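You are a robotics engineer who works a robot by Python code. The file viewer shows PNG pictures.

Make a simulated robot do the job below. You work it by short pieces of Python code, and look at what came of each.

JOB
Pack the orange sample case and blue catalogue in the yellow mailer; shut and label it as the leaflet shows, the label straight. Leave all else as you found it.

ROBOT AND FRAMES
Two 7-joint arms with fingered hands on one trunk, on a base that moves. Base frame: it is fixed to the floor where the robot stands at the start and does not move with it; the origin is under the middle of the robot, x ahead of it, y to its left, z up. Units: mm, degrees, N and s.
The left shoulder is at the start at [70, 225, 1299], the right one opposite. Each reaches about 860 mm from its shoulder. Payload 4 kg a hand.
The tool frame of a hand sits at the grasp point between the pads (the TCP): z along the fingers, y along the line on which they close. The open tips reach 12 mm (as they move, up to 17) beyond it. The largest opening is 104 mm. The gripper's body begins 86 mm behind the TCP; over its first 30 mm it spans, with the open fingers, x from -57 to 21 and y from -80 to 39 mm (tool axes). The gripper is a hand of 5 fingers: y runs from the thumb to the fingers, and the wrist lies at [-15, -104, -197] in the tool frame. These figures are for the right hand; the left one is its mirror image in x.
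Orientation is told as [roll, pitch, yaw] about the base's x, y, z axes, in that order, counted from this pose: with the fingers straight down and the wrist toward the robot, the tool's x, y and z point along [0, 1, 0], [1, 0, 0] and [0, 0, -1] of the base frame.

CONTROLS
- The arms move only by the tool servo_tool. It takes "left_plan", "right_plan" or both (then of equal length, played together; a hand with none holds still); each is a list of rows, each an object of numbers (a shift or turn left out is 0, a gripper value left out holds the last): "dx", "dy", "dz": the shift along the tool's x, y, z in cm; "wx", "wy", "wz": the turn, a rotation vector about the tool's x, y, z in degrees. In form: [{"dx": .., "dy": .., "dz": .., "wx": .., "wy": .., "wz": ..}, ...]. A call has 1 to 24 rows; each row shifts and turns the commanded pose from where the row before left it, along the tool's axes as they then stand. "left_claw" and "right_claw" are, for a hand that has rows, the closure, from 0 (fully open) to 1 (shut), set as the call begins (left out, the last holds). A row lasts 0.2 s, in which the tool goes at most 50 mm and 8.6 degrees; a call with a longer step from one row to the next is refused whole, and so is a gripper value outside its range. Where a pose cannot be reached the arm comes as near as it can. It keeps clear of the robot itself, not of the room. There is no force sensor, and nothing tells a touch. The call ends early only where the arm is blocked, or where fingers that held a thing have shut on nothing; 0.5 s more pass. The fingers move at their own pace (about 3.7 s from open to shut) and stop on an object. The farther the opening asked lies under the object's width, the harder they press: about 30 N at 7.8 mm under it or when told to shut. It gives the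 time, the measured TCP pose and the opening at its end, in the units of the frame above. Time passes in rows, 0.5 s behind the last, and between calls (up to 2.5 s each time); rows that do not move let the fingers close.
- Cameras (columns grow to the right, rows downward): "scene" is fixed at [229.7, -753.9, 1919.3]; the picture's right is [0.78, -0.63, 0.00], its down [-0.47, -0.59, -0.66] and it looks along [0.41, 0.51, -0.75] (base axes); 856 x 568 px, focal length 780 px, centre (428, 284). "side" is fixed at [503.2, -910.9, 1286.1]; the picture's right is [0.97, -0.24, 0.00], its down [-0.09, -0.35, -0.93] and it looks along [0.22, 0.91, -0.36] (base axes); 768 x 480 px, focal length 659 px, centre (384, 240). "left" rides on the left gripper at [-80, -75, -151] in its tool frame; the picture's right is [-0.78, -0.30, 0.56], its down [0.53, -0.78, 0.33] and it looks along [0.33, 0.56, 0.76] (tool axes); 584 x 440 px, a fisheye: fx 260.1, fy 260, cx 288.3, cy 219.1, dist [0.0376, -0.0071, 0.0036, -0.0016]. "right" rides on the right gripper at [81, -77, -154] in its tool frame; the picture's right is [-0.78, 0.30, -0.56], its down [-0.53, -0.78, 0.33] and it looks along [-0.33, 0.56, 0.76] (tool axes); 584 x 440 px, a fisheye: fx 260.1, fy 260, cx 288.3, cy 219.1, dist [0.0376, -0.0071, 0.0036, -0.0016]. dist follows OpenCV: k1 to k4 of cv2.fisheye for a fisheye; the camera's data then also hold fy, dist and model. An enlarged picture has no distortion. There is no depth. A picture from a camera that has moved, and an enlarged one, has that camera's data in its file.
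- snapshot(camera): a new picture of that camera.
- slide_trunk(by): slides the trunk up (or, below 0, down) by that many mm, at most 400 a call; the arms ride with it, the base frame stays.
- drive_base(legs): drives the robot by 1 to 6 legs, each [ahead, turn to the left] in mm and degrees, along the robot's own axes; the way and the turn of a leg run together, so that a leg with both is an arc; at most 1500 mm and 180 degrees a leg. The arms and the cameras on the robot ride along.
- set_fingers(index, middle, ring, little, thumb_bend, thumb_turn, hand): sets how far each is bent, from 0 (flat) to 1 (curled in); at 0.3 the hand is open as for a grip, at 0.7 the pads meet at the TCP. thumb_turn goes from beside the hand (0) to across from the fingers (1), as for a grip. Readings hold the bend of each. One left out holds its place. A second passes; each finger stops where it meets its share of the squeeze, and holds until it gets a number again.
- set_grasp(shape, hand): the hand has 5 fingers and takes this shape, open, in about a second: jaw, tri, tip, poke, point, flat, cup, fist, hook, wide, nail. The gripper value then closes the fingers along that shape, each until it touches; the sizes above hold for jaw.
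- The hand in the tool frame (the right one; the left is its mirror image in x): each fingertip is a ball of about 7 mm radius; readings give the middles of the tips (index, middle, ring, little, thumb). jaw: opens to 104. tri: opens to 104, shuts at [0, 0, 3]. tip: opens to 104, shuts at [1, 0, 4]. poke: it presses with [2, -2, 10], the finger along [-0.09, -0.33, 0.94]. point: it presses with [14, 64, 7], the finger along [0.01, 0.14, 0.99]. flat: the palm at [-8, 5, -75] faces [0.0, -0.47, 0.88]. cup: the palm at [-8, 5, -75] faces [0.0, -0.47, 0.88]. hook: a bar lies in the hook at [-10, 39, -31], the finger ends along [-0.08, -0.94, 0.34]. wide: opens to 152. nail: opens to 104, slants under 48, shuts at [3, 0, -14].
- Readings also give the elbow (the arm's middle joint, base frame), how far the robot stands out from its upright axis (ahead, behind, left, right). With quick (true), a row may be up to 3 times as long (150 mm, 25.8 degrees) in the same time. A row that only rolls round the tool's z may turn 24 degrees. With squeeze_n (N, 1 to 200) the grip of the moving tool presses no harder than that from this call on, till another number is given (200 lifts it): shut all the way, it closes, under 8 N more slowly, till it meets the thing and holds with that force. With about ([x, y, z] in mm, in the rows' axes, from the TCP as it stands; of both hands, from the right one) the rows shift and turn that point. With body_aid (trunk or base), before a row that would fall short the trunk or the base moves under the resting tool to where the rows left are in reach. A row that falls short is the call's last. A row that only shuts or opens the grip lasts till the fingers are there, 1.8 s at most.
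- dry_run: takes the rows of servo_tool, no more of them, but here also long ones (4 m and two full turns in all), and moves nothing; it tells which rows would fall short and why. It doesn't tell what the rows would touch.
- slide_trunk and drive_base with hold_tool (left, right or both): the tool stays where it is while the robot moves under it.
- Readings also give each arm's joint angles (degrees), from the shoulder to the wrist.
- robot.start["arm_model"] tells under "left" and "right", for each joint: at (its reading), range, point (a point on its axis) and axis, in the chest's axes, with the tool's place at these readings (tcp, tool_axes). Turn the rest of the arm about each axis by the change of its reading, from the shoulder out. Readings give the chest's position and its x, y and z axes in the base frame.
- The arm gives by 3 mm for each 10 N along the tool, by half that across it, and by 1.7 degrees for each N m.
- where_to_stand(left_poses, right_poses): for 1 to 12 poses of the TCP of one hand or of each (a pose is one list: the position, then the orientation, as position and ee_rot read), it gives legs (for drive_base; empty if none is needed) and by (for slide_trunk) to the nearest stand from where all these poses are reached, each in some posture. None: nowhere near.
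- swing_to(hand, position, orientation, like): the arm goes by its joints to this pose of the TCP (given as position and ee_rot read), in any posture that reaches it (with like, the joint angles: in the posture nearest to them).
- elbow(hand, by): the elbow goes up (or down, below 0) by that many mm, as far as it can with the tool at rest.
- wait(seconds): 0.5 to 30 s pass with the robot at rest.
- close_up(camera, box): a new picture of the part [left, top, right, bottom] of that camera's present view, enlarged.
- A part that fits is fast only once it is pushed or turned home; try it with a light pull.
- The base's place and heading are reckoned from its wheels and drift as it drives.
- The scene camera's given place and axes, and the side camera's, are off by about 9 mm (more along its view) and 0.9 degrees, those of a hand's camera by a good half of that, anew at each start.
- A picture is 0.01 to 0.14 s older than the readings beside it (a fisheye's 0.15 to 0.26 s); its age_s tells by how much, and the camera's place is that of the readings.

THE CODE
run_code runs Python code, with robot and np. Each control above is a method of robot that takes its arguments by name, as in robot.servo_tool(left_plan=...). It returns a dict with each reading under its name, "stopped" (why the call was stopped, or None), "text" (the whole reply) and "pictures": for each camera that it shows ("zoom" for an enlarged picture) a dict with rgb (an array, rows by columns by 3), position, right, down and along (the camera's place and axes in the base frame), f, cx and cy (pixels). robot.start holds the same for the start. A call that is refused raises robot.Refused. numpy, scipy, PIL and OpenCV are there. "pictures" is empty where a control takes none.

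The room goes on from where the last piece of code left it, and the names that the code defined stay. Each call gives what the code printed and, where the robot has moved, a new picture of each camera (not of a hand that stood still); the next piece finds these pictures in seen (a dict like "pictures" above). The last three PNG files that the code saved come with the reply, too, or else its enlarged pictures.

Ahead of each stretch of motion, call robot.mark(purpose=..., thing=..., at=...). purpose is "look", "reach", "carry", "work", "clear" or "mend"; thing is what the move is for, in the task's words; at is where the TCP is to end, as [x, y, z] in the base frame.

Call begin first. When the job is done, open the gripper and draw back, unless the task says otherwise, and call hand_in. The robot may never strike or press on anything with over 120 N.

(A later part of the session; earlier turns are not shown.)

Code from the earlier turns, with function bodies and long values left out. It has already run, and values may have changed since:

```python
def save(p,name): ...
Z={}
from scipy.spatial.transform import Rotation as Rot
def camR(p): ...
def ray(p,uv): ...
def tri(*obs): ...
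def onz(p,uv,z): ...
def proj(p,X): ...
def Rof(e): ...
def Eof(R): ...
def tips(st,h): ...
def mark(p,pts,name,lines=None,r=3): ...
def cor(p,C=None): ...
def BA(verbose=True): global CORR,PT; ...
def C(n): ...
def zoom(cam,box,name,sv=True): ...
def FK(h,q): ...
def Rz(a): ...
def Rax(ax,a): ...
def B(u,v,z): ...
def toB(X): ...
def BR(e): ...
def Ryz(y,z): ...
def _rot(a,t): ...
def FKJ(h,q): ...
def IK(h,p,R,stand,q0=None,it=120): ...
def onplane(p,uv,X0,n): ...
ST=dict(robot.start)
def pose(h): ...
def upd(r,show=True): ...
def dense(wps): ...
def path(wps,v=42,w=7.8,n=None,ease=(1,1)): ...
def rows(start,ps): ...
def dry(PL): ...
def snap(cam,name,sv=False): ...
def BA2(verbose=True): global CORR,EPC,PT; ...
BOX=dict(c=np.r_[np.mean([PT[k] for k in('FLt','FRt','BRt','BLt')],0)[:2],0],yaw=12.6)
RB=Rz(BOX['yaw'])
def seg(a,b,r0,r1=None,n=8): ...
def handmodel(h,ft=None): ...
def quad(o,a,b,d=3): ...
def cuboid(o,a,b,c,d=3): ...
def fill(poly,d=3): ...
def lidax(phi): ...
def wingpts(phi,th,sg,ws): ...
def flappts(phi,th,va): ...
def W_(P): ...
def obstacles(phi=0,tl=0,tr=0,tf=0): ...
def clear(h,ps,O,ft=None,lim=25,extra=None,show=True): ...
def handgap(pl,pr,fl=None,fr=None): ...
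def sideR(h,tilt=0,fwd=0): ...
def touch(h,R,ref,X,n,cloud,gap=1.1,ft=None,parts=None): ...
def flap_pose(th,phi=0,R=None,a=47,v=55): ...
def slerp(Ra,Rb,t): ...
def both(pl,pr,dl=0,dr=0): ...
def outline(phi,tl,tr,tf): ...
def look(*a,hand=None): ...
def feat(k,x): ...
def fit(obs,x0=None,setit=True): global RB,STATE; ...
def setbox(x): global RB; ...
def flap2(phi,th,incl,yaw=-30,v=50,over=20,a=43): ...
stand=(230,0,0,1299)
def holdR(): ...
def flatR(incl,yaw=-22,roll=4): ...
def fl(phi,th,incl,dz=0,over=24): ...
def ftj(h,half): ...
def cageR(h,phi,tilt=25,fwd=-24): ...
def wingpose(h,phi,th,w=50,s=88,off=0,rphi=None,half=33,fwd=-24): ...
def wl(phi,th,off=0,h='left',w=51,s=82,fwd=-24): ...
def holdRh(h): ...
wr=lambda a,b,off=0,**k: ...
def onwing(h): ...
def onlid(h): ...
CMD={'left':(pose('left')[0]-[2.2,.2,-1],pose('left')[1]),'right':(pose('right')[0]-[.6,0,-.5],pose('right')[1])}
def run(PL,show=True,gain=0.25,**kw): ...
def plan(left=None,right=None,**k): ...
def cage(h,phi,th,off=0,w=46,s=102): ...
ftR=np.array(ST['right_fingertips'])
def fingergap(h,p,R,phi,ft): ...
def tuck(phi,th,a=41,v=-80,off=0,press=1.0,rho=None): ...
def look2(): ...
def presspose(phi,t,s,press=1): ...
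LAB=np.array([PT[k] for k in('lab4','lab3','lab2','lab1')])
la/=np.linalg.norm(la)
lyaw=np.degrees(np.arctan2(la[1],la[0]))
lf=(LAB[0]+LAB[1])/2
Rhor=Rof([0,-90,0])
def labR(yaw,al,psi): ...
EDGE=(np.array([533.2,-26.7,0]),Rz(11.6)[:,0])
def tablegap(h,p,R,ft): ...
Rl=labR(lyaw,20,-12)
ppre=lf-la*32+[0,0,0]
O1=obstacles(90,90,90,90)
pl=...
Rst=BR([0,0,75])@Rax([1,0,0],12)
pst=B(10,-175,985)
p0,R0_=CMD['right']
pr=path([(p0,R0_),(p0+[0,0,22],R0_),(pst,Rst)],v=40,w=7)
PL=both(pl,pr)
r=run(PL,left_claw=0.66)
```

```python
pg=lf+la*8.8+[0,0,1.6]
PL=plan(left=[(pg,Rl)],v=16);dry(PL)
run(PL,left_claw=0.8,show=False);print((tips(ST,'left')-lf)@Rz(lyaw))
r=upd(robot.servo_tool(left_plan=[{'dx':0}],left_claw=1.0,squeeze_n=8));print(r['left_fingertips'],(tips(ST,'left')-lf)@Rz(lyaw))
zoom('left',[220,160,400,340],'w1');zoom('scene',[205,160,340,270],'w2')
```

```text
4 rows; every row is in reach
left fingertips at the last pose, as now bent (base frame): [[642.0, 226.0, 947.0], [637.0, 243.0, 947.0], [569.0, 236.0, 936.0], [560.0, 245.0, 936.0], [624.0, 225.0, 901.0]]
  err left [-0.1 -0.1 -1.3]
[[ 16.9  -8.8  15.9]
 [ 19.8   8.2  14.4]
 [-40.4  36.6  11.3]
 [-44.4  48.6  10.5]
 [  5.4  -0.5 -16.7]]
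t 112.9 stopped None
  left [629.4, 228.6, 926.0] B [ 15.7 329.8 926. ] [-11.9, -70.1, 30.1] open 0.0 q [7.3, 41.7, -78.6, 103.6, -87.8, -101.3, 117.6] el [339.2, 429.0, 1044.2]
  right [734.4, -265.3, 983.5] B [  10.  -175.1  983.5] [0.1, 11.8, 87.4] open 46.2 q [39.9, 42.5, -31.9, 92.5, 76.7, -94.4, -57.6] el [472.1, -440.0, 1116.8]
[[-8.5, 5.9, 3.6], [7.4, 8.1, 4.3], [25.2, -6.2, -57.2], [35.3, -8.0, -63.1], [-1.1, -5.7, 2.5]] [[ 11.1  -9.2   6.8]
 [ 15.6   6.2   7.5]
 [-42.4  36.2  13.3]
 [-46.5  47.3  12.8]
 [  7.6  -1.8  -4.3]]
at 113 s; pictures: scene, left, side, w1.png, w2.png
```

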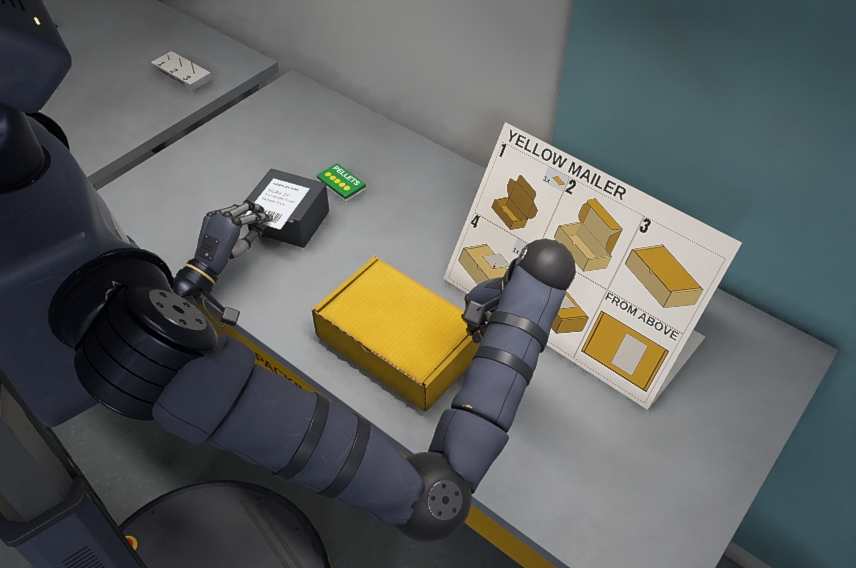

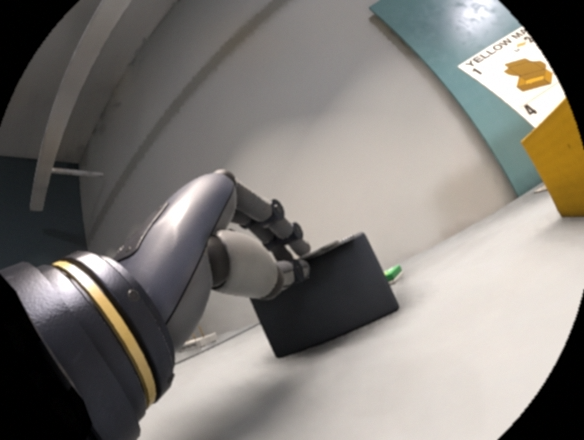

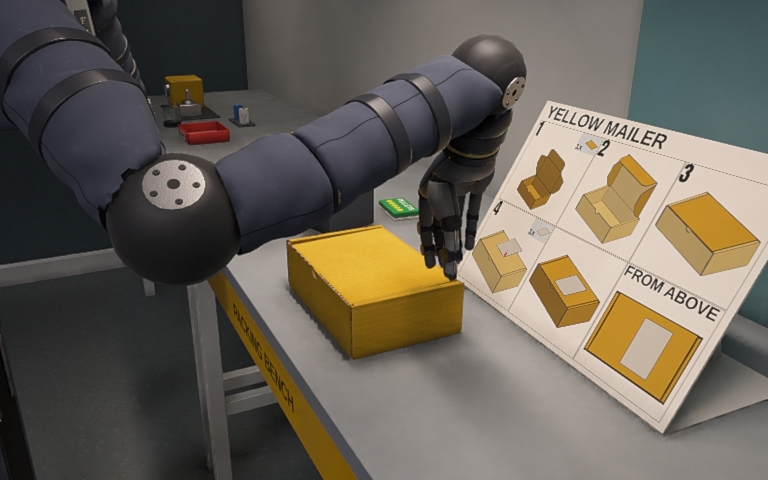

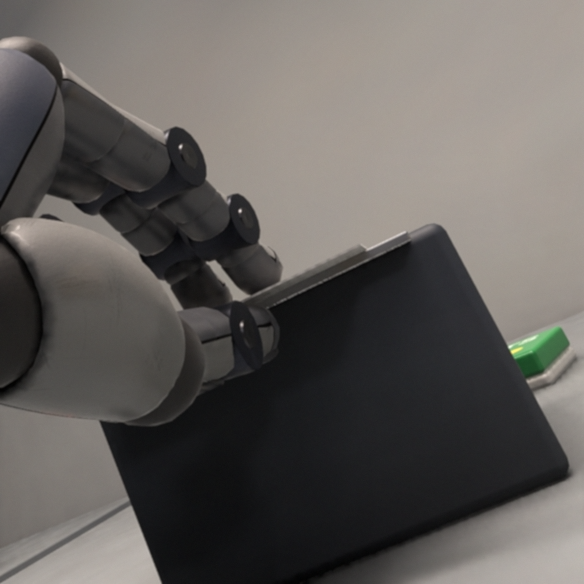

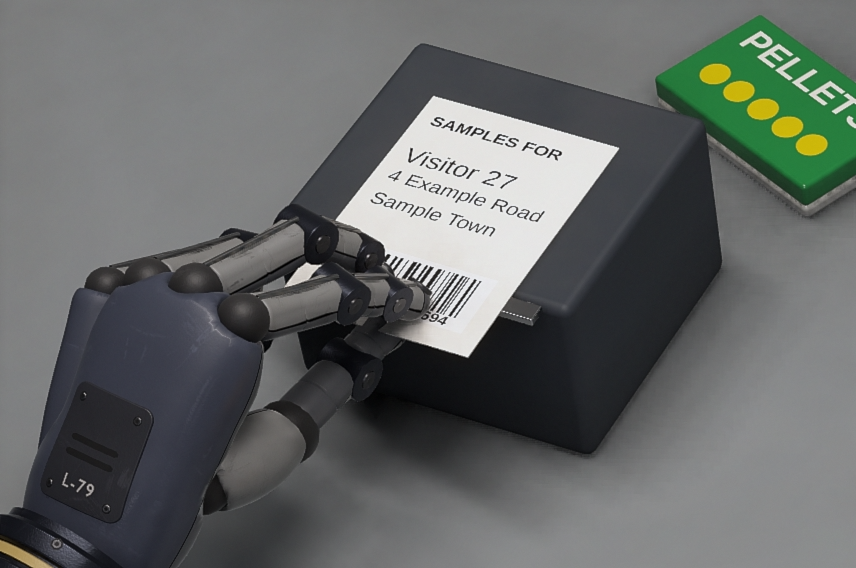

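```python
robot.mark(purpose='carry',thing='label',at=B(-48,-20,955).tolist())
p0,R0_=CMD['left']
r=run({'left':[(p0+la*a+[0,0,b],R0_) for a,b in[(0,3),(0,8),(-1,15),(-2,23),(-4,31)]]});print(r['left_fingertips'])
zoom('left',[220,160,400,340],'w1');zoom('scene',[205,150,340,260],'w2');zoom('right',[270,0,400,70],'w3')
```

```text
t 114.3 stopped None
  left [626.3, 227.1, 955.8] B [ 12.4 329.  955.8] [-11.4, -70.1, 29.7] open 0.0 q [4.2, 43.6, -74.2, 110.6, -89.5, -98.7, 112.7] el [323.1, 438.7, 1047.3]
  right [734.6, -265.1, 983.4] B [  10.2 -175.   983.4] [0.1, 11.8, 87.4] open 46.2 q [39.8, 42.5, -31.9, 92.4, 76.7, -94.3, -57.6] el [472.1, -440.0, 1116.8]
  err left [-0.7 -0.3 -0.7]
[[-9.4, 5.4, 4.1], [9.5, 6.2, 4.4], [25.0, -4.4, -65.4], [38.0, -5.5, -70.0], [-0.9, -6.2, 2.1]]
at 114 s; pictures: scene, left, side, w1.png, w2.png, w3.png
```

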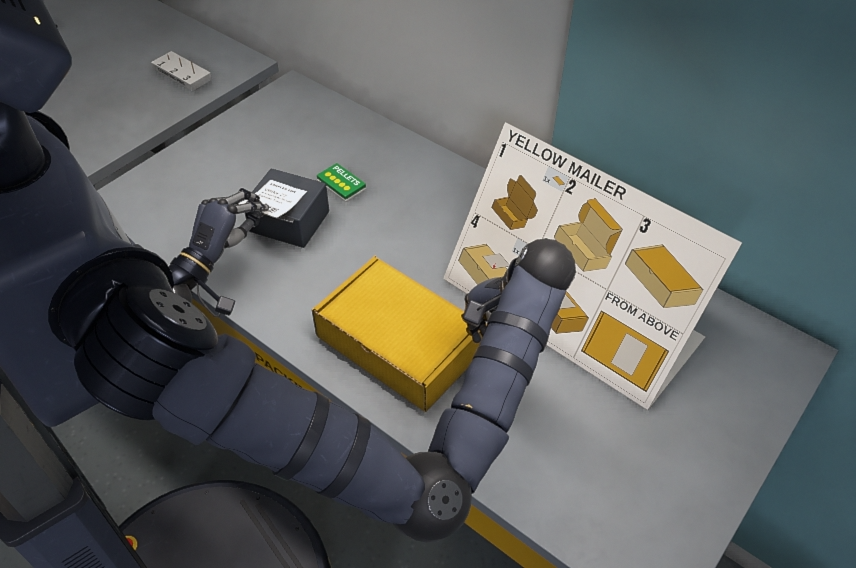

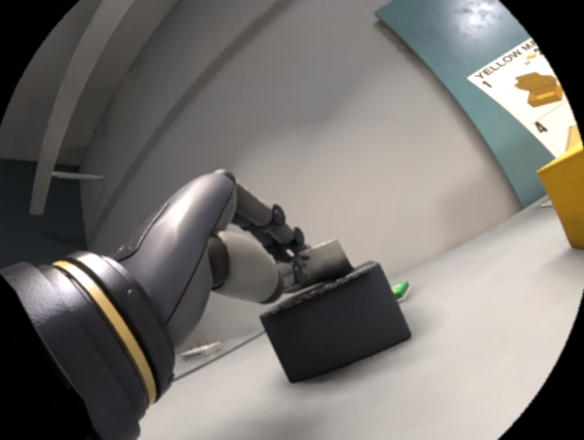

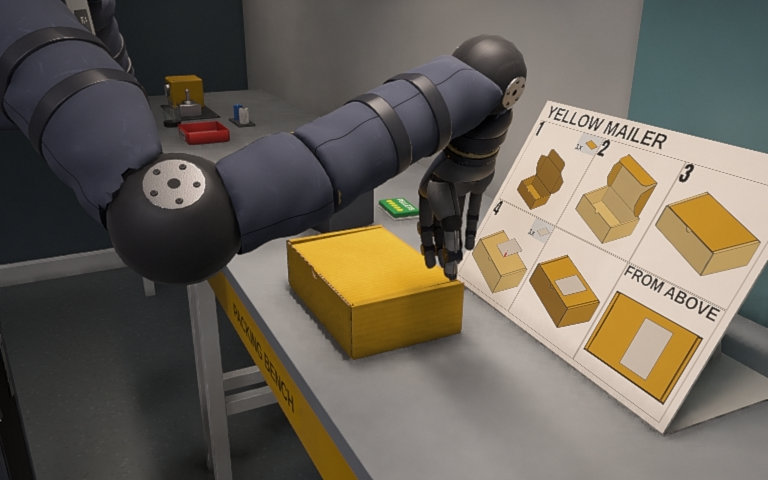

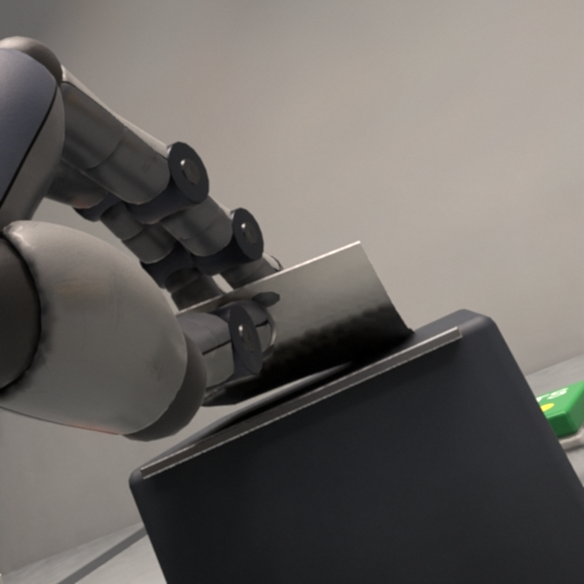

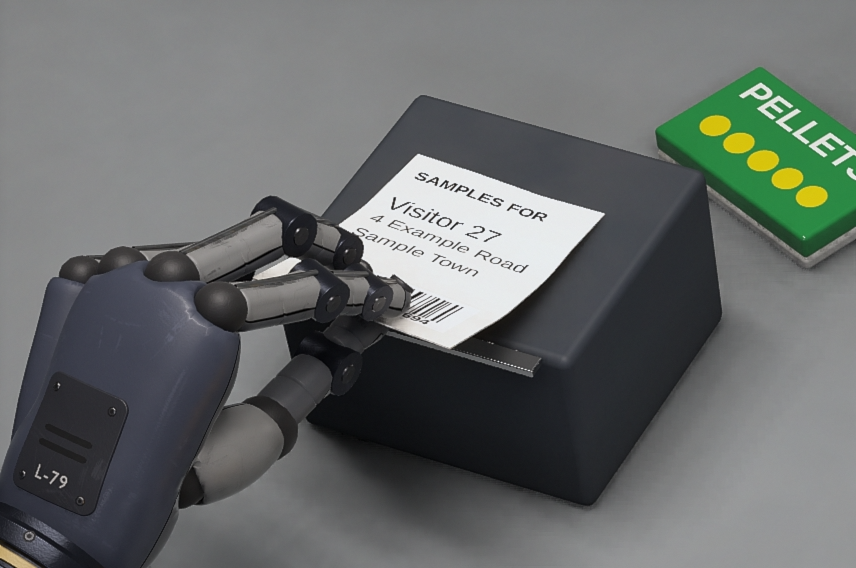

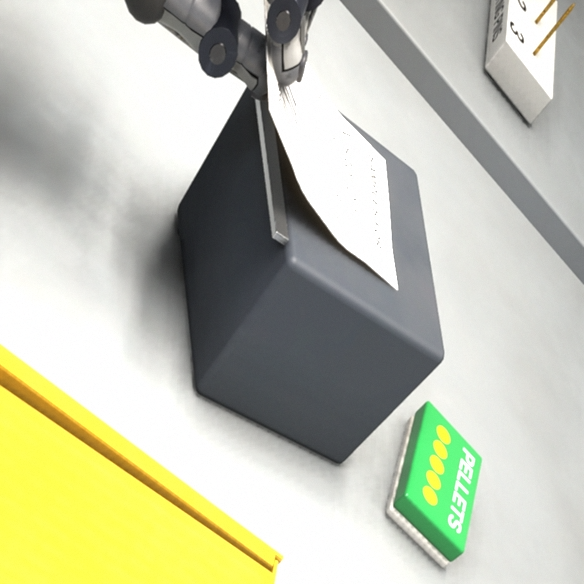

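```python
p0,R0_=CMD['left']
PL=plan(left=[(p0-la*6+[0,0,40],R0_),(p0+[-5,-28,66],Rz(-3)@R0_)],v=22,ease=(1,1))
r=run(PL);print(r['left_fingertips'])
zoom('left',[220,180,420,380],'w1');zoom('scene',[205,140,345,255],'w2');snap('right','w3',True)
```

```text
t 115.7 stopped None
  left [621.3, 198.8, 1020.9] B [   1.3  302.5 1020.9] [-11.5, -70.2, 26.7] open 0.0 q [4.7, 45.0, -73.9, 123.9, -90.8, -95.6, 101.4] el [325.9, 443.1, 1053.6]
  right [734.4, -265.3, 983.5] B [  10.  -175.1  983.5] [0.1, 11.8, 87.4] open 46.2 q [39.8, 42.5, -31.9, 92.4, 76.7, -94.3, -57.6] el [472.1, -440.0, 1116.8]
  err left [-0.5 -0.5 -1.4]
[[-9.4, 5.4, 4.1], [9.5, 6.2, 4.4], [25.0, -4.4, -65.4], [38.0, -5.5, -70.0], [-0.9, -6.2, 2.1]]
at 116 s; pictures: scene, left, side, w1.png, w2.png, w3.png
```

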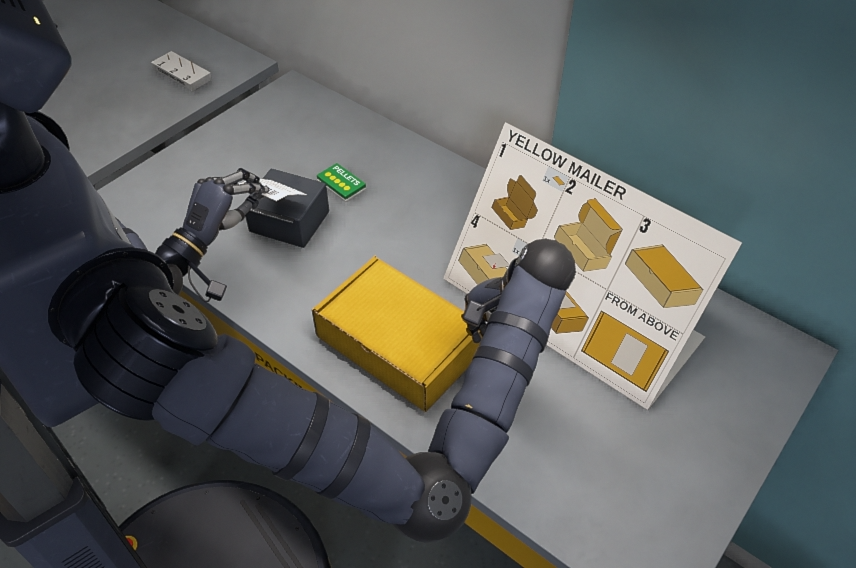

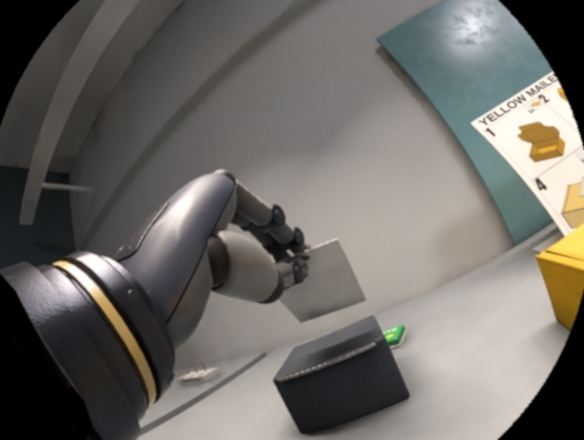

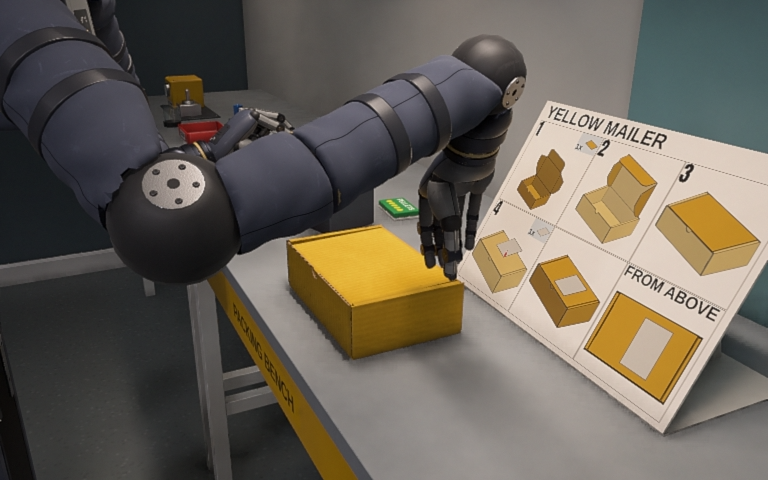

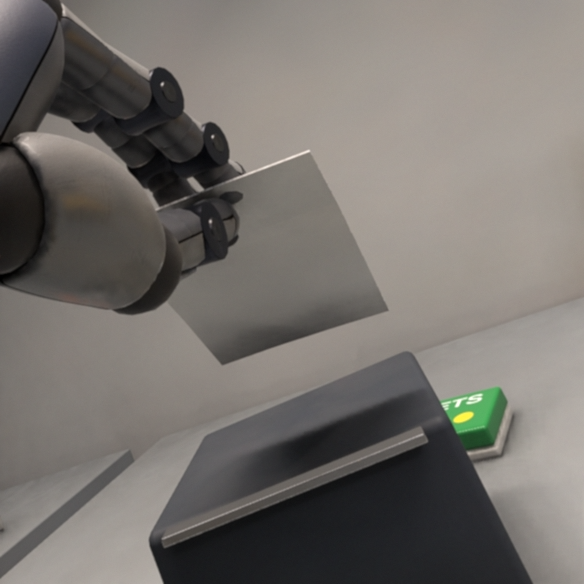

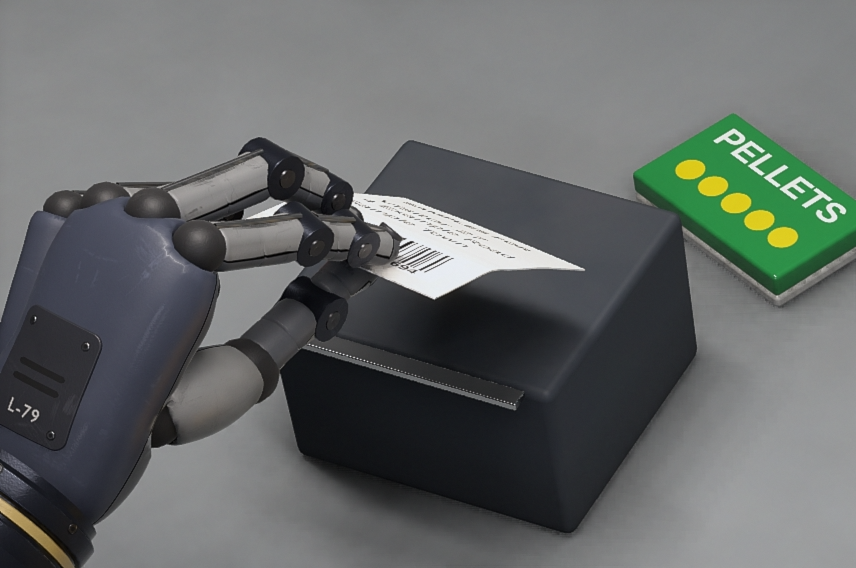

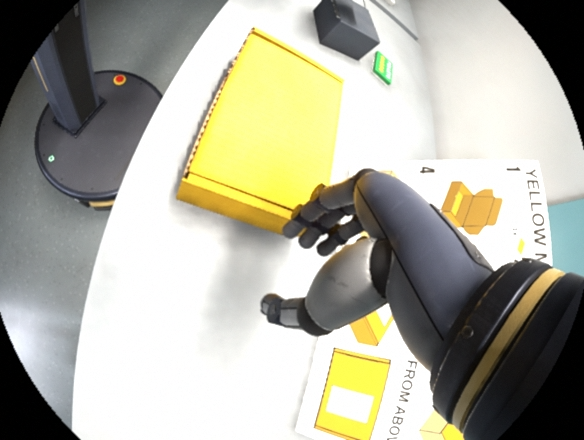

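```python
snap('scene','s0');snap('left','l0');snap('right','r0')
```

```text
at 116 s; pictures: none, as the robot has not moved
```

```python
save(Z['s0'],'s0.png');save(Z['l0'],'l0.png');save(Z['r0'],'r0.png')
```

```text
at 116 s; pictures: s0.png, l0.png, r0.png
```

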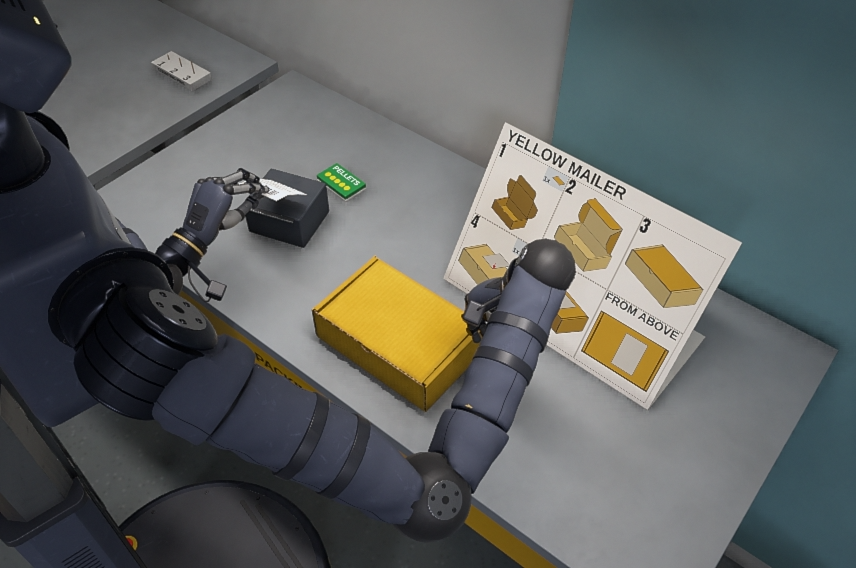

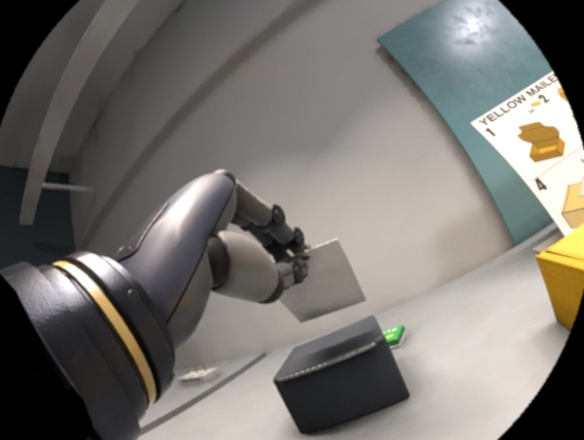

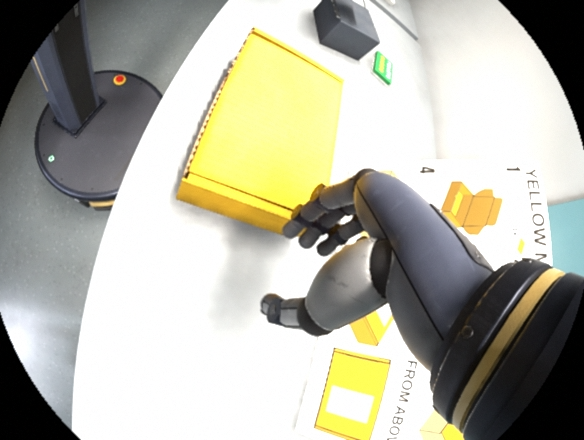

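```python
zoom('scene',[225,150,345,230],'x1');zoom('left',[250,215,400,335],'x2');snap('side','x3');save(Z['x3'],'x3.png')
```

```text
at 116 s; pictures: x1.png, x2.png, x3.png
```

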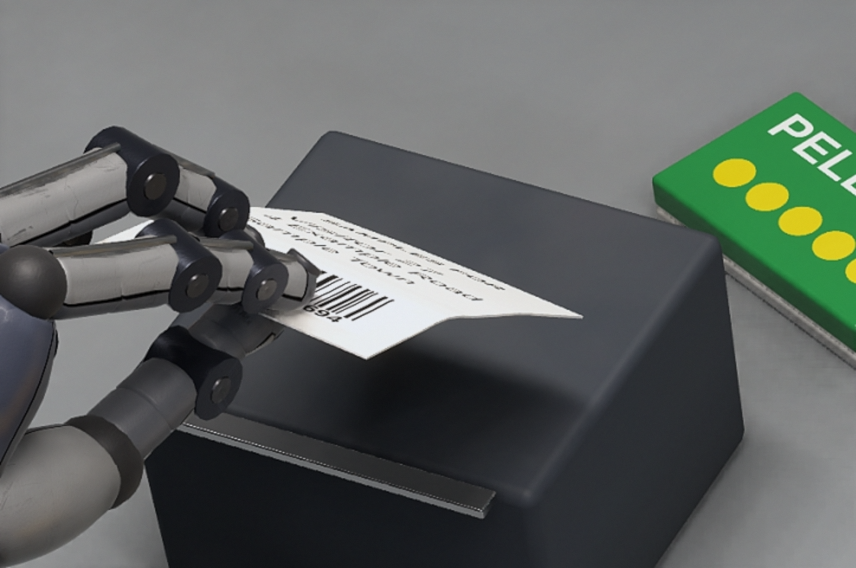

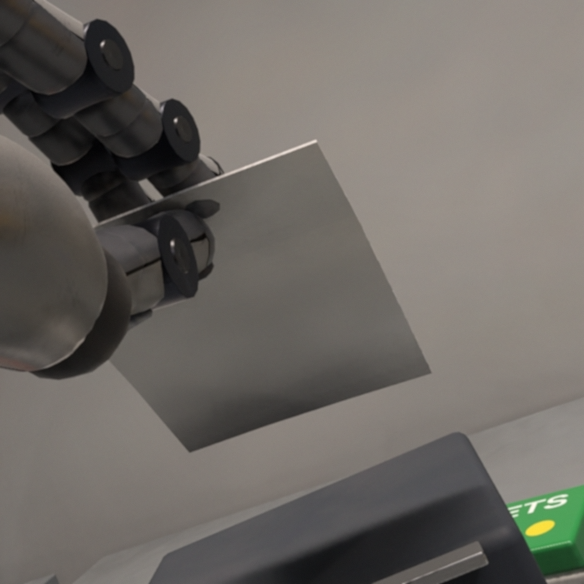

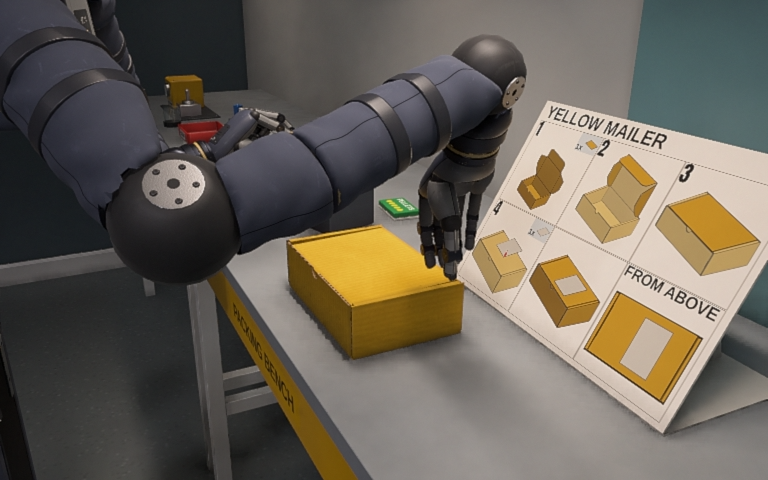

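```python
LABEL_ON=False
NR=tri((C('x1'),(366,359)),(C('x2'),(316,141)));FR=tri((C('x1'),(584,317)),(C('x2'),(431,373)));FL=tri((C('x1'),(326,213)),(C('x2'),(190,452)))
print(NR,FR,FL)
p,R=pose('left')
for X in (NR,FR,FL): print((X[0]-p)@Rz(27))
d=FL[0]-FR[0];print(np.linalg.norm(d),np.degrees(np.arctan2(-d[0],d[1])),d)
d=FR[0]-NR[0];print(np.linalg.norm(d),np.degrees(np.arctan2(d[1],d[0])),d)
for y in (25,26,27,28): print(y,np.degrees(Rot.from_matrix(labR(y,20,-12).T@R).as_rotvec()))
zoom('side',[560,250,730,420],'x4');zoom('side',[460,205,620,340],'x5');zoom('right',[300,0,400,70],'x6')
```

```text
(array([ 631. ,  161.1, 1021. ]), [0.2, 0.2]) (array([711.2, 206.2, 956.8]), [0.2, 0.2]) (array([678. , 273.5, 962.9]), [0.3, 0.3])
[ -8.5 -38.    0.1]
[ 83.5 -34.2 -64.1]
[ 84.4  40.8 -58. ]
75.30216805455868 26.28054913917686 [-33.2  67.3   6.1]
112.2006106723964 29.363352649346556 [ 80.2  45.1 -64.2]
25 [-0.3  2.1 -0.5]
26 [-0.2  1.2 -0.2]
27 [-0.2  0.2  0.1]
28 [-0.1 -0.7  0.5]
at 116 s; pictures: x4.png, x5.png, x6.png
```

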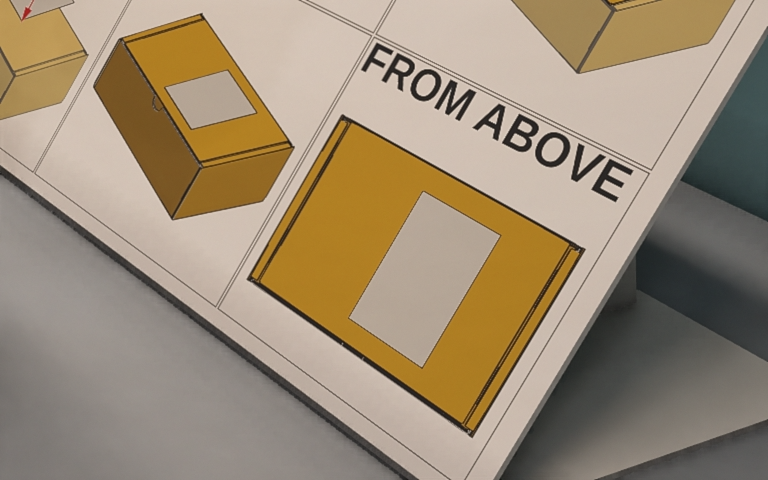

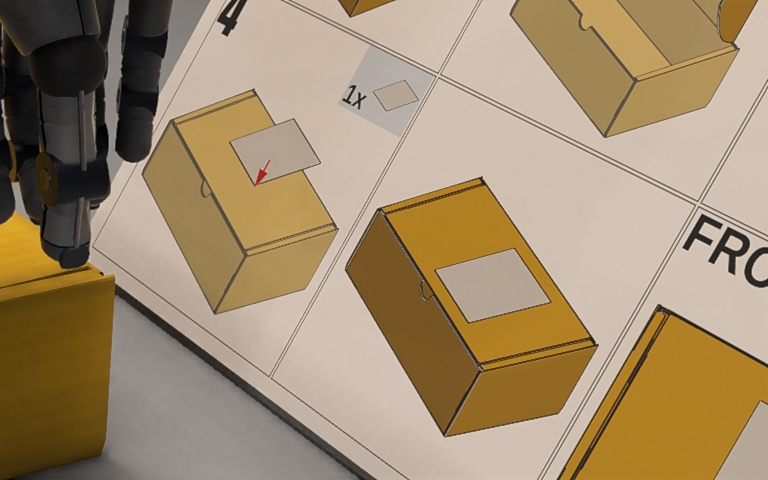

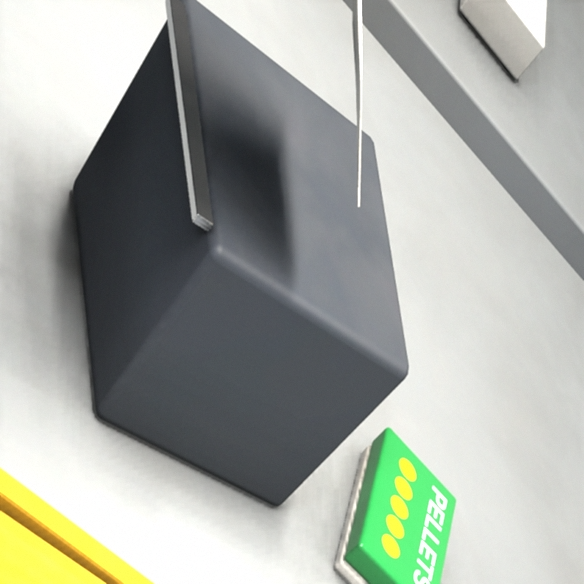

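```python
p0,R0=pose('left')
Rlab=Rz(BOX['yaw']+0.75)@Rax([1,0,0],-4.6)@Rz(-27)@R0
LT={k:(X[0]-p0)@R0 for k,X in dict(NR=NR,FR=FR,FL=FL).items()}
for k in LT: print(k,(Rlab@LT[k])@RB)
far=((Rlab@(LT['FR']+LT['FL'])/2))
ph=B(56.5,-19.7,922.5+12)-far;print(toB(ph),ph)
PL=plan(left=[((p0+ph)/2+[-5,0,8],slerp(R0,Rlab,0.5)),(ph,Rlab)],v=34)
dry(PL)
O=obstacles(90,90,90,90)
ftL=np.array(ST['left_fingertips'])
clear('left',PL['left'],O,ft=ftL,lim=60)
print(handgap(PL['left'],[pose('right')],ftL,ftR))
pe=B(-45,-18.5,952)
clear('left',[(pe,Rlab)],O,ft=ftL,lim=60)
print(handgap([(pe,Rlab)],[(B(28,-47,940),Rst)],ftL,ftR))
print((ftR@Rst.T)@RB)
```

```text
NR [ -8.  -38.    3.2]
FR [ 84.  -38.2 -61.2]
FL [ 83.9  37.1 -61.1]
[-27.4 -19.2 995.6] [ 663.7 -121.4  995.6]
11 rows; left hand would fall short: row 1, 2, 3, 4, 5, 6, 7, 8, 9, 10, 11 (row 1: joint 4 at its end (1 is at the shoulder); short by 10.0 mm and 45.0 degrees; another posture of the arm reaches the last pose; with body_aid the robot looks for a place from which the rows are in reach)
left fingertips at the last pose, as now bent (base frame): [[566.0, -128.0, 1050.0], [567.0, -110.0, 1046.0], [557.0, -78.0, 1108.0], [556.0, -65.0, 1110.0], [555.0, -119.0, 1050.0]]
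left {'walls': (59.8, 'thenar', 10)}
(116.7, 'index', 'index', 10)
left {'walls': (17.4, 'thumb', 0), 'lid': (16.7, 'thumb', 0), 'flap': (17.9, 'thumb', 0)}
(54.2, 'middle', 'index', 0)
[[  2.1  29.2 -10.1]
 [ 18.2  25.  -10.7]
 [ 34.3  22.3  -7. ]
 [ 50.4  22.6   5.5]
 [ -7.7 -30.1   2.9]]
at 116 s; pictures: scene, side
```

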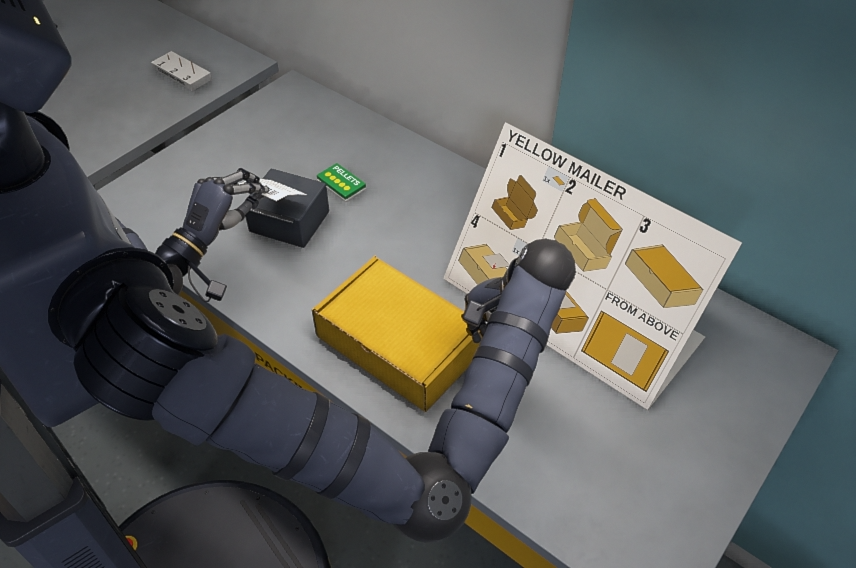

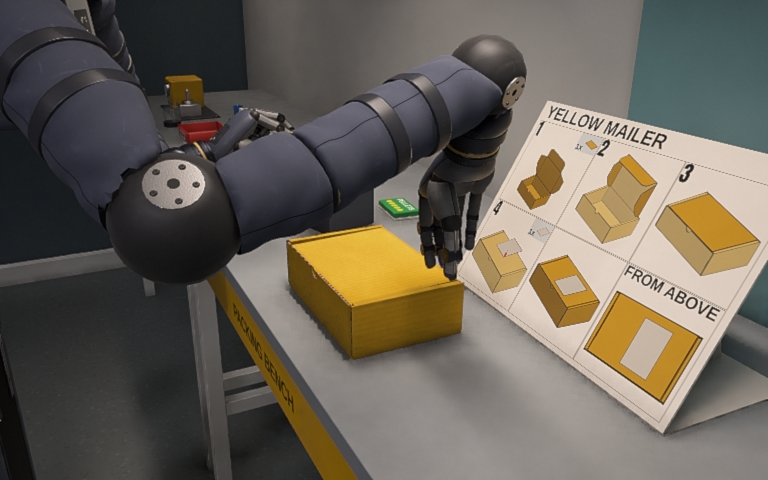

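```python
print(CMD['left'],pose('left'))
for r_ in rows(pose('left'),PL['left']): print({k:round(v,2) for k,v in r_.items()})
q=np.array(ST['left_joint angles']);stand=(229.2,0.3,-0.3,1298)
for p,R in PL['left']:
    q,n,el,mg=IK('left',p,R,stand,q,it=30);print(p,q,round(n,1),el,round(mg,1))
```

```text
(array([ 621.7,  199.2, 1021.9]), array([[-0.3,  0.3,  0.9],
       [ 1. ,  0.2,  0.2],
       [-0.1,  0.9, -0.3]])) (array([ 621.3,  198.8, 1020.9]), array([[-0.3, -0.8,  0.5],
       [ 0.9, -0. ,  0.4],
       [-0.3,  0.6,  0.7]]))
{'dx': -1.6, 'dy': -0.02, 'dz': -0.6, 'wx': 70.86, 'wy': -7.07, 'wz': 15.63}
{'dx': -3.07, 'dy': -0.46, 'dz': -0.44, 'wx': 0.03, 'wy': -1.38, 'wz': 0.04}
{'dx': -3.25, 'dy': -0.51, 'dz': -0.33, 'wx': 0.04, 'wy': -1.46, 'wz': 0.04}
{'dx': -3.26, 'dy': -0.53, 'dz': -0.2, 'wx': 0.04, 'wy': -1.46, 'wz': 0.04}
{'dx': -3.27, 'dy': -0.54, 'dz': -0.08, 'wx': 0.04, 'wy': -1.46, 'wz': 0.04}
{'dx': -3.26, 'dy': -0.56, 'dz': 0.05, 'wx': 0.05, 'wy': -1.46, 'wz': 0.03}
{'dx': -3.24, 'dy': -0.64, 'dz': 0.22, 'wx': 0.06, 'wy': -1.46, 'wz': 0.02}
{'dx': -3.21, 'dy': -0.71, 'dz': 0.38, 'wx': 0.06, 'wy': -1.45, 'wz': 0.02}
{'dx': -3.18, 'dy': -0.76, 'dz': 0.53, 'wx': 0.06, 'wy': -1.45, 'wz': 0.02}
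{'dx': -2.83, 'dy': -0.72, 'dz': 0.6, 'wx': 0.05, 'wy': -1.3, 'wz': 0.02}
{'dx': -1.39, 'dy': -0.36, 'dz': 0.34, 'wx': 0.03, 'wy': -0.64, 'wz': 0.01}
[ 622.9  181.8 1021.9] [ -3.2  39.9 -64.7 123.4 -94.8 -87.6 100.1] 0.0 [ 295.1  422.9 1033.2] 20.6
[ 625.5  150.6 1021.3] [ -6.2  33.3 -61.4 121.4 -98.2 -82.2  98.5] 0.0 [ 280.   391.7 1013.2] 22.6
[ 628.6  117.6 1020.2] [  -6.9   27.3  -60.7  118.8 -100.8  -78.6   97.4] 0.0 [274.5 361.1 997.8] 25.2
[ 632.1   84.7 1018.7] [  -6.5   22.   -61.2  115.7 -102.7  -76.4   96.7] 0.0 [275.2 332.4 986.3] 28.3
[ 635.9   51.9 1017. ] [  -5.3   17.2  -62.4  112.  -104.1  -75.1   96.4] 0.0 [280.4 305.6 978. ] 32.0
[ 640.    19.1 1014.9] [  -3.6   12.7  -64.   108.  -104.8  -74.6   96.4] 0.0 [288.9 280.1 972.2] 35.7
[ 644.7  -13.5 1011.8] [  -1.5    8.5  -65.8  103.3 -105.1  -74.8   96.9] 0.0 [300.2 255.6 968.8] 31.5
[ 649.9  -46.  1007.7] [   1.     4.4  -67.8   98.  -104.9  -75.5   97.9] 0.0 [313.9 231.9 967.8] 27.4
[ 655.5  -78.2 1002.9] [   3.8    0.4  -69.9   92.1 -104.1  -76.6   99.4] 0.0 [329.1 208.3 969.1] 23.4
[ 661.  -107.1  998.1] [   6.6   -3.3  -71.9   86.2 -103.   -77.9  101.1] 0.0 [344.1 187.  972.6] 19.7
[ 663.7 -121.4  995.6] [   8.4   -5.   -73.3   83.1 -101.9  -79.   102.1] 0.0 [353.4 176.7 975.3] 18.0
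at 116 s; pictures: none, as the robot has not moved
```

```python
R0=np.array([[0,1,0],[1,0,0],[0,0,-1.]])
print(pose('left'),pose('right'),CMD['right'])
import types
used=set()
for k,f in list(globals().items()):
    if isinstance(f,types.FunctionType) and f.__globals__ is globals():
        st=[f.__code__]
        while st:
            c=st.pop();st+=[x for x in c.co_consts if isinstance(x,types.CodeType)]
            for n_ in c.co_names:
                if n_ in ('NR','FR','FL','LT','p0','far','ph','O','pe','d','q','stand','R0','p','R','X','y','n','el','mg','ftL','PL'): used.add((k,n_))
print(used)
dry(PL)
```

```text
(array([ 621.3,  198.8, 1020.9]), array([[-0.3,  0.3,  0.9],
       [ 1. ,  0.2,  0.2],
       [-0.1,  0.9, -0.3]])) (array([ 734.4, -265.3,  983.5]), array([[-1. ,  0. , -0. ],
       [ 0. ,  1. , -0.2],
       [ 0. , -0.2, -1. ]])) (array([ 734.4, -265.2,  984.6]), array([[-1. ,  0. , -0. ],
       [ 0. ,  1. , -0.2],
       [ 0. , -0.2, -1. ]]))
{('Eof', 'R0'), ('flap_pose', 'ftL'), ('Rof', 'R0'), ('holdR', 'R0'), ('holdRh', 'R0')}
11 rows; every row is in reach
left fingertips at the last pose, as now bent (base frame): [[668.0, -130.0, 1003.0], [668.0, -112.0, 1001.0], [599.0, -97.0, 1010.0], [593.0, -85.0, 1009.0], [663.0, -122.0, 992.0]]
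at 116 s; pictures: scene, side
```

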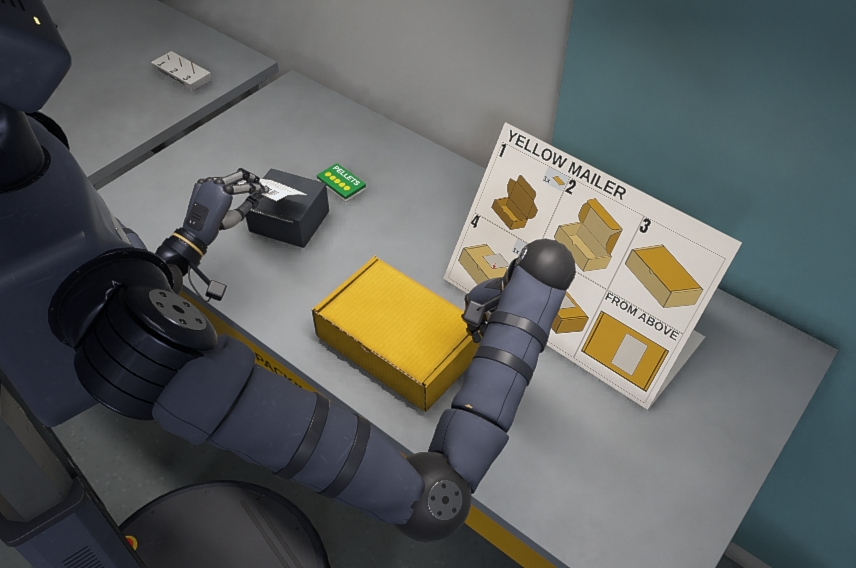

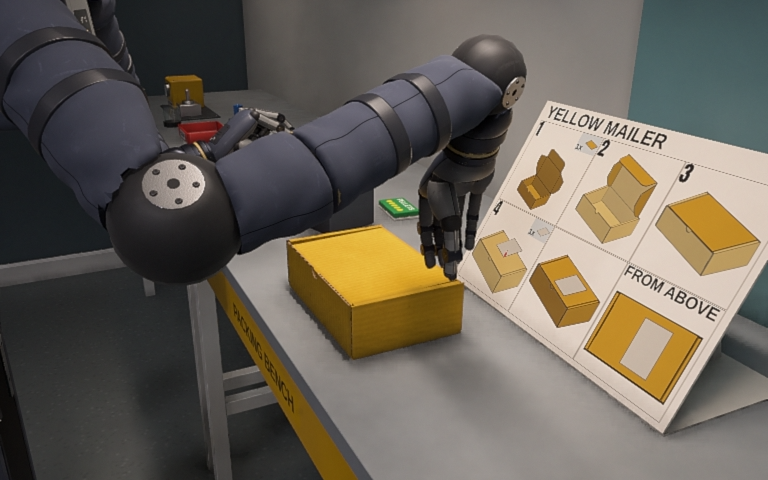

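```python
print(rows(CMD['left'],PL['left'])[0])
robot.mark(purpose='carry',thing='label',at=[float(x) for x in ph])
run(PL)
zoom('scene',[300,245,500,425],'y1');zoom('right',[170,20,360,240],'y2');zoom('left',[240,205,440,385],'y3')
```

```text
{'dx': -1.7027, 'dy': -0.2391, 'dz': -0.2927, 'wx': 0.0188, 'wy': -0.766, 'wz': 0.0198}
t 118.4 stopped None
  left [661.9, -121.7, 996.2] B [-29.3 -19.1 996.2] [-24.8, -69.6, 25.5] open 0.0 q [18.3, -2.9, -85.0, 83.5, -90.2, -89.9, 100.8] el [404.6, 190.9, 987.1]
  right [734.6, -265.3, 983.4] B [  10.2 -175.2  983.4] [0.1, 11.8, 87.4] open 46.2 q [39.8, 42.5, -31.9, 92.5, 76.7, -94.4, -57.6] el [472.1, -440.0, 1116.8]
  err left [-1.8 -0.3  0.6]
at 118 s; pictures: scene, left, side, y1.png, y2.png, y3.png
```

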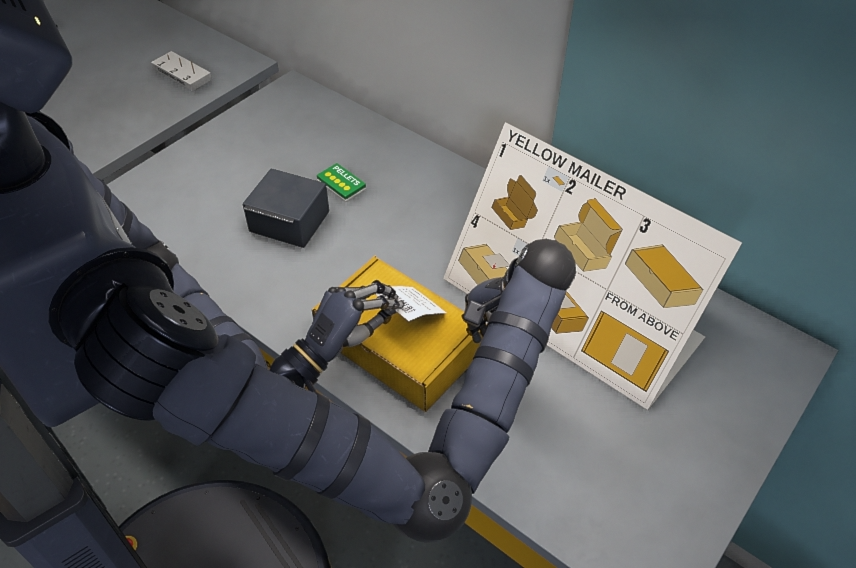

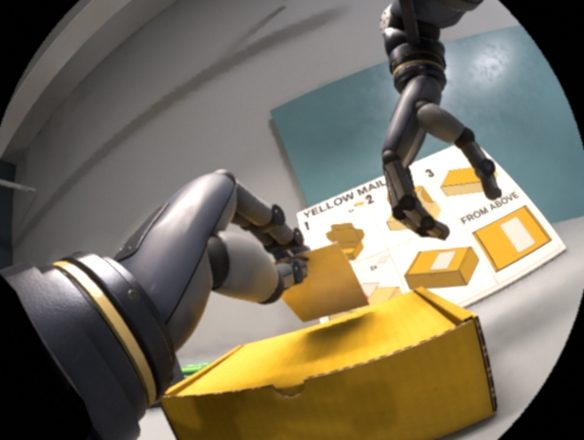

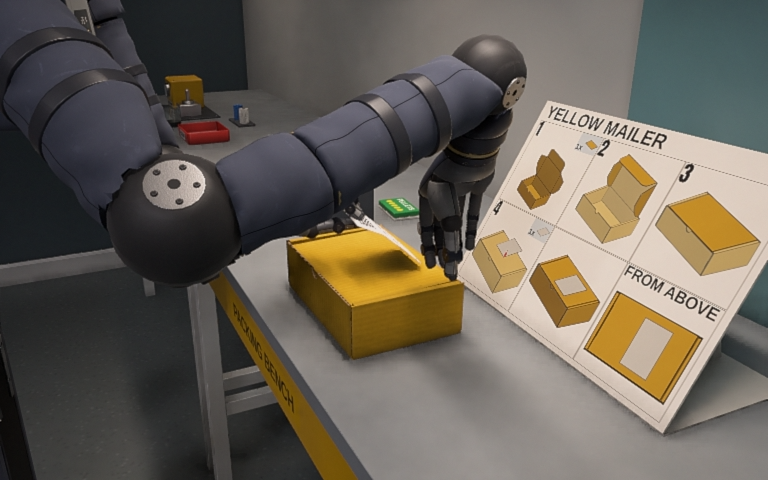

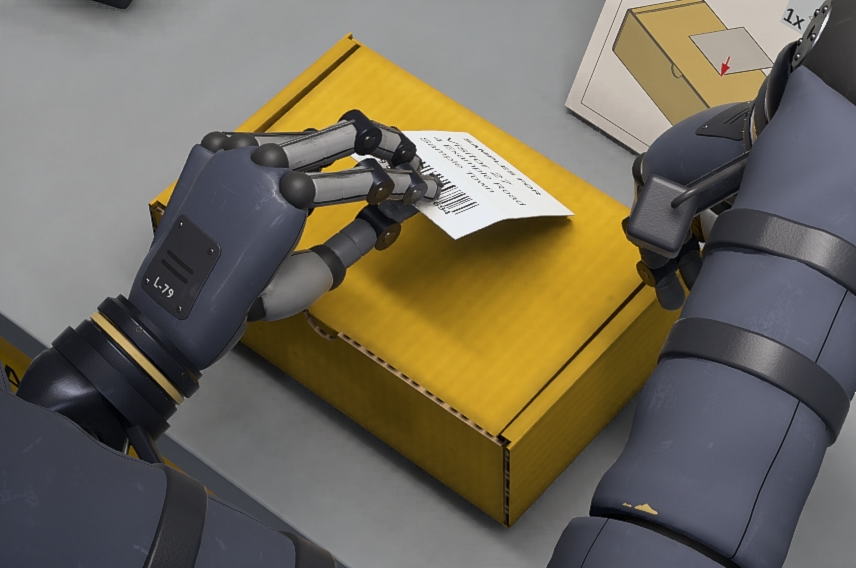

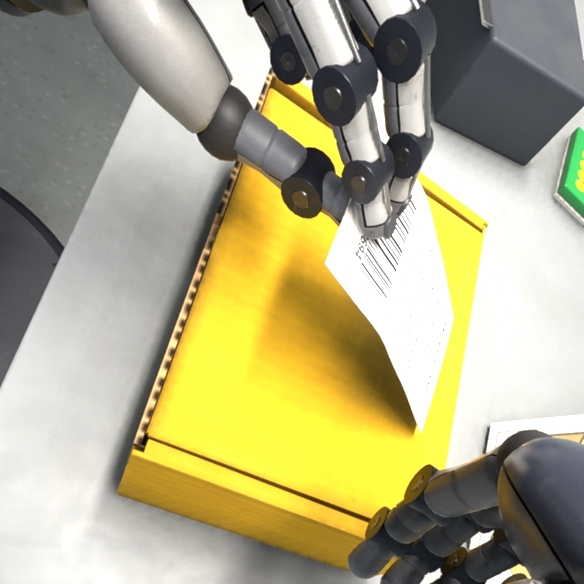

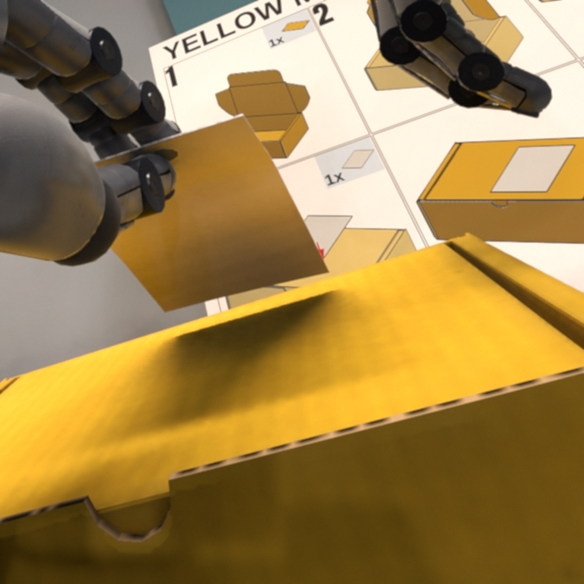

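```python
fit([('FRt','y1',507,444),('FRb','y1',507,527),('BLt','y1',350,33),('FLt','y1',149,204),('FRt','y2',133,448),('FRb','y2',118,493),('BLt','y2',489,225)],setit=False)
a=tri((C('y1'),(455,239)),(C('y2'),(325,264)),(C('y3'),(244,115)))
b=tri((C('y1'),(574,214)),(C('y2'),(420,432)),(C('y3'),(328,272)))
c_=tri((C('y1'),(467,132)),(C('y2'),(454,318)),(C('y3'),(166,311)))
for X_ in(a,b,c_): print(toB(X_[0]),X_[1])
print(np.linalg.norm(a[0]-b[0]),np.linalg.norm(c_[0]-b[0]))
```

```text
state [687.4 -94.4  12.1  90.   90.   90.   90. ] res [0.2 1.7 1.9 3.1 3.1 1.5 2.6]
[-39.9 -55.9 999. ] [2.1, 4.8, 3.1]
[ 49.6 -58.  933. ] [2.0, 5.0, 3.1]
[ 55.1  15.8 937.8] [1.8, 5.1, 3.9]
111.23423854754981 74.1409966703102
at 118 s; pictures: none, as the robot has not moved
```

```python
zoom('side',[270,190,490,370],'y4')
a=tri((C('y1'),(455,239)),(C('y3'),(244,115)))
b=tri((C('y1'),(574,214)),(C('y3'),(328,272)))
c_=tri((C('y1'),(467,132)),(C('y3'),(166,311)))
for X_ in(a,b,c_): print(toB(X_[0]),X_[1])
print(np.linalg.norm(a[0]-b[0]),np.linalg.norm(c_[0]-b[0]))
pp,RR=pose('left')
for k in LT: print(k,toB(pp+RR@LT[k]))
```

```text
[-41.2 -57.5 997.2] [0.9, 0.9]
[ 48.5 -59.9 931.6] [0.7, 0.7]
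[ 54.3  14.1 935.8] [1.5, 1.5]
111.16240068188597 74.41086237006645
NR [-37.3 -57.1 999.4]
FR [ 54.5 -57.4 934.9]
FL [ 54.6  17.9 934.9]
at 118 s; pictures: y4.png
```

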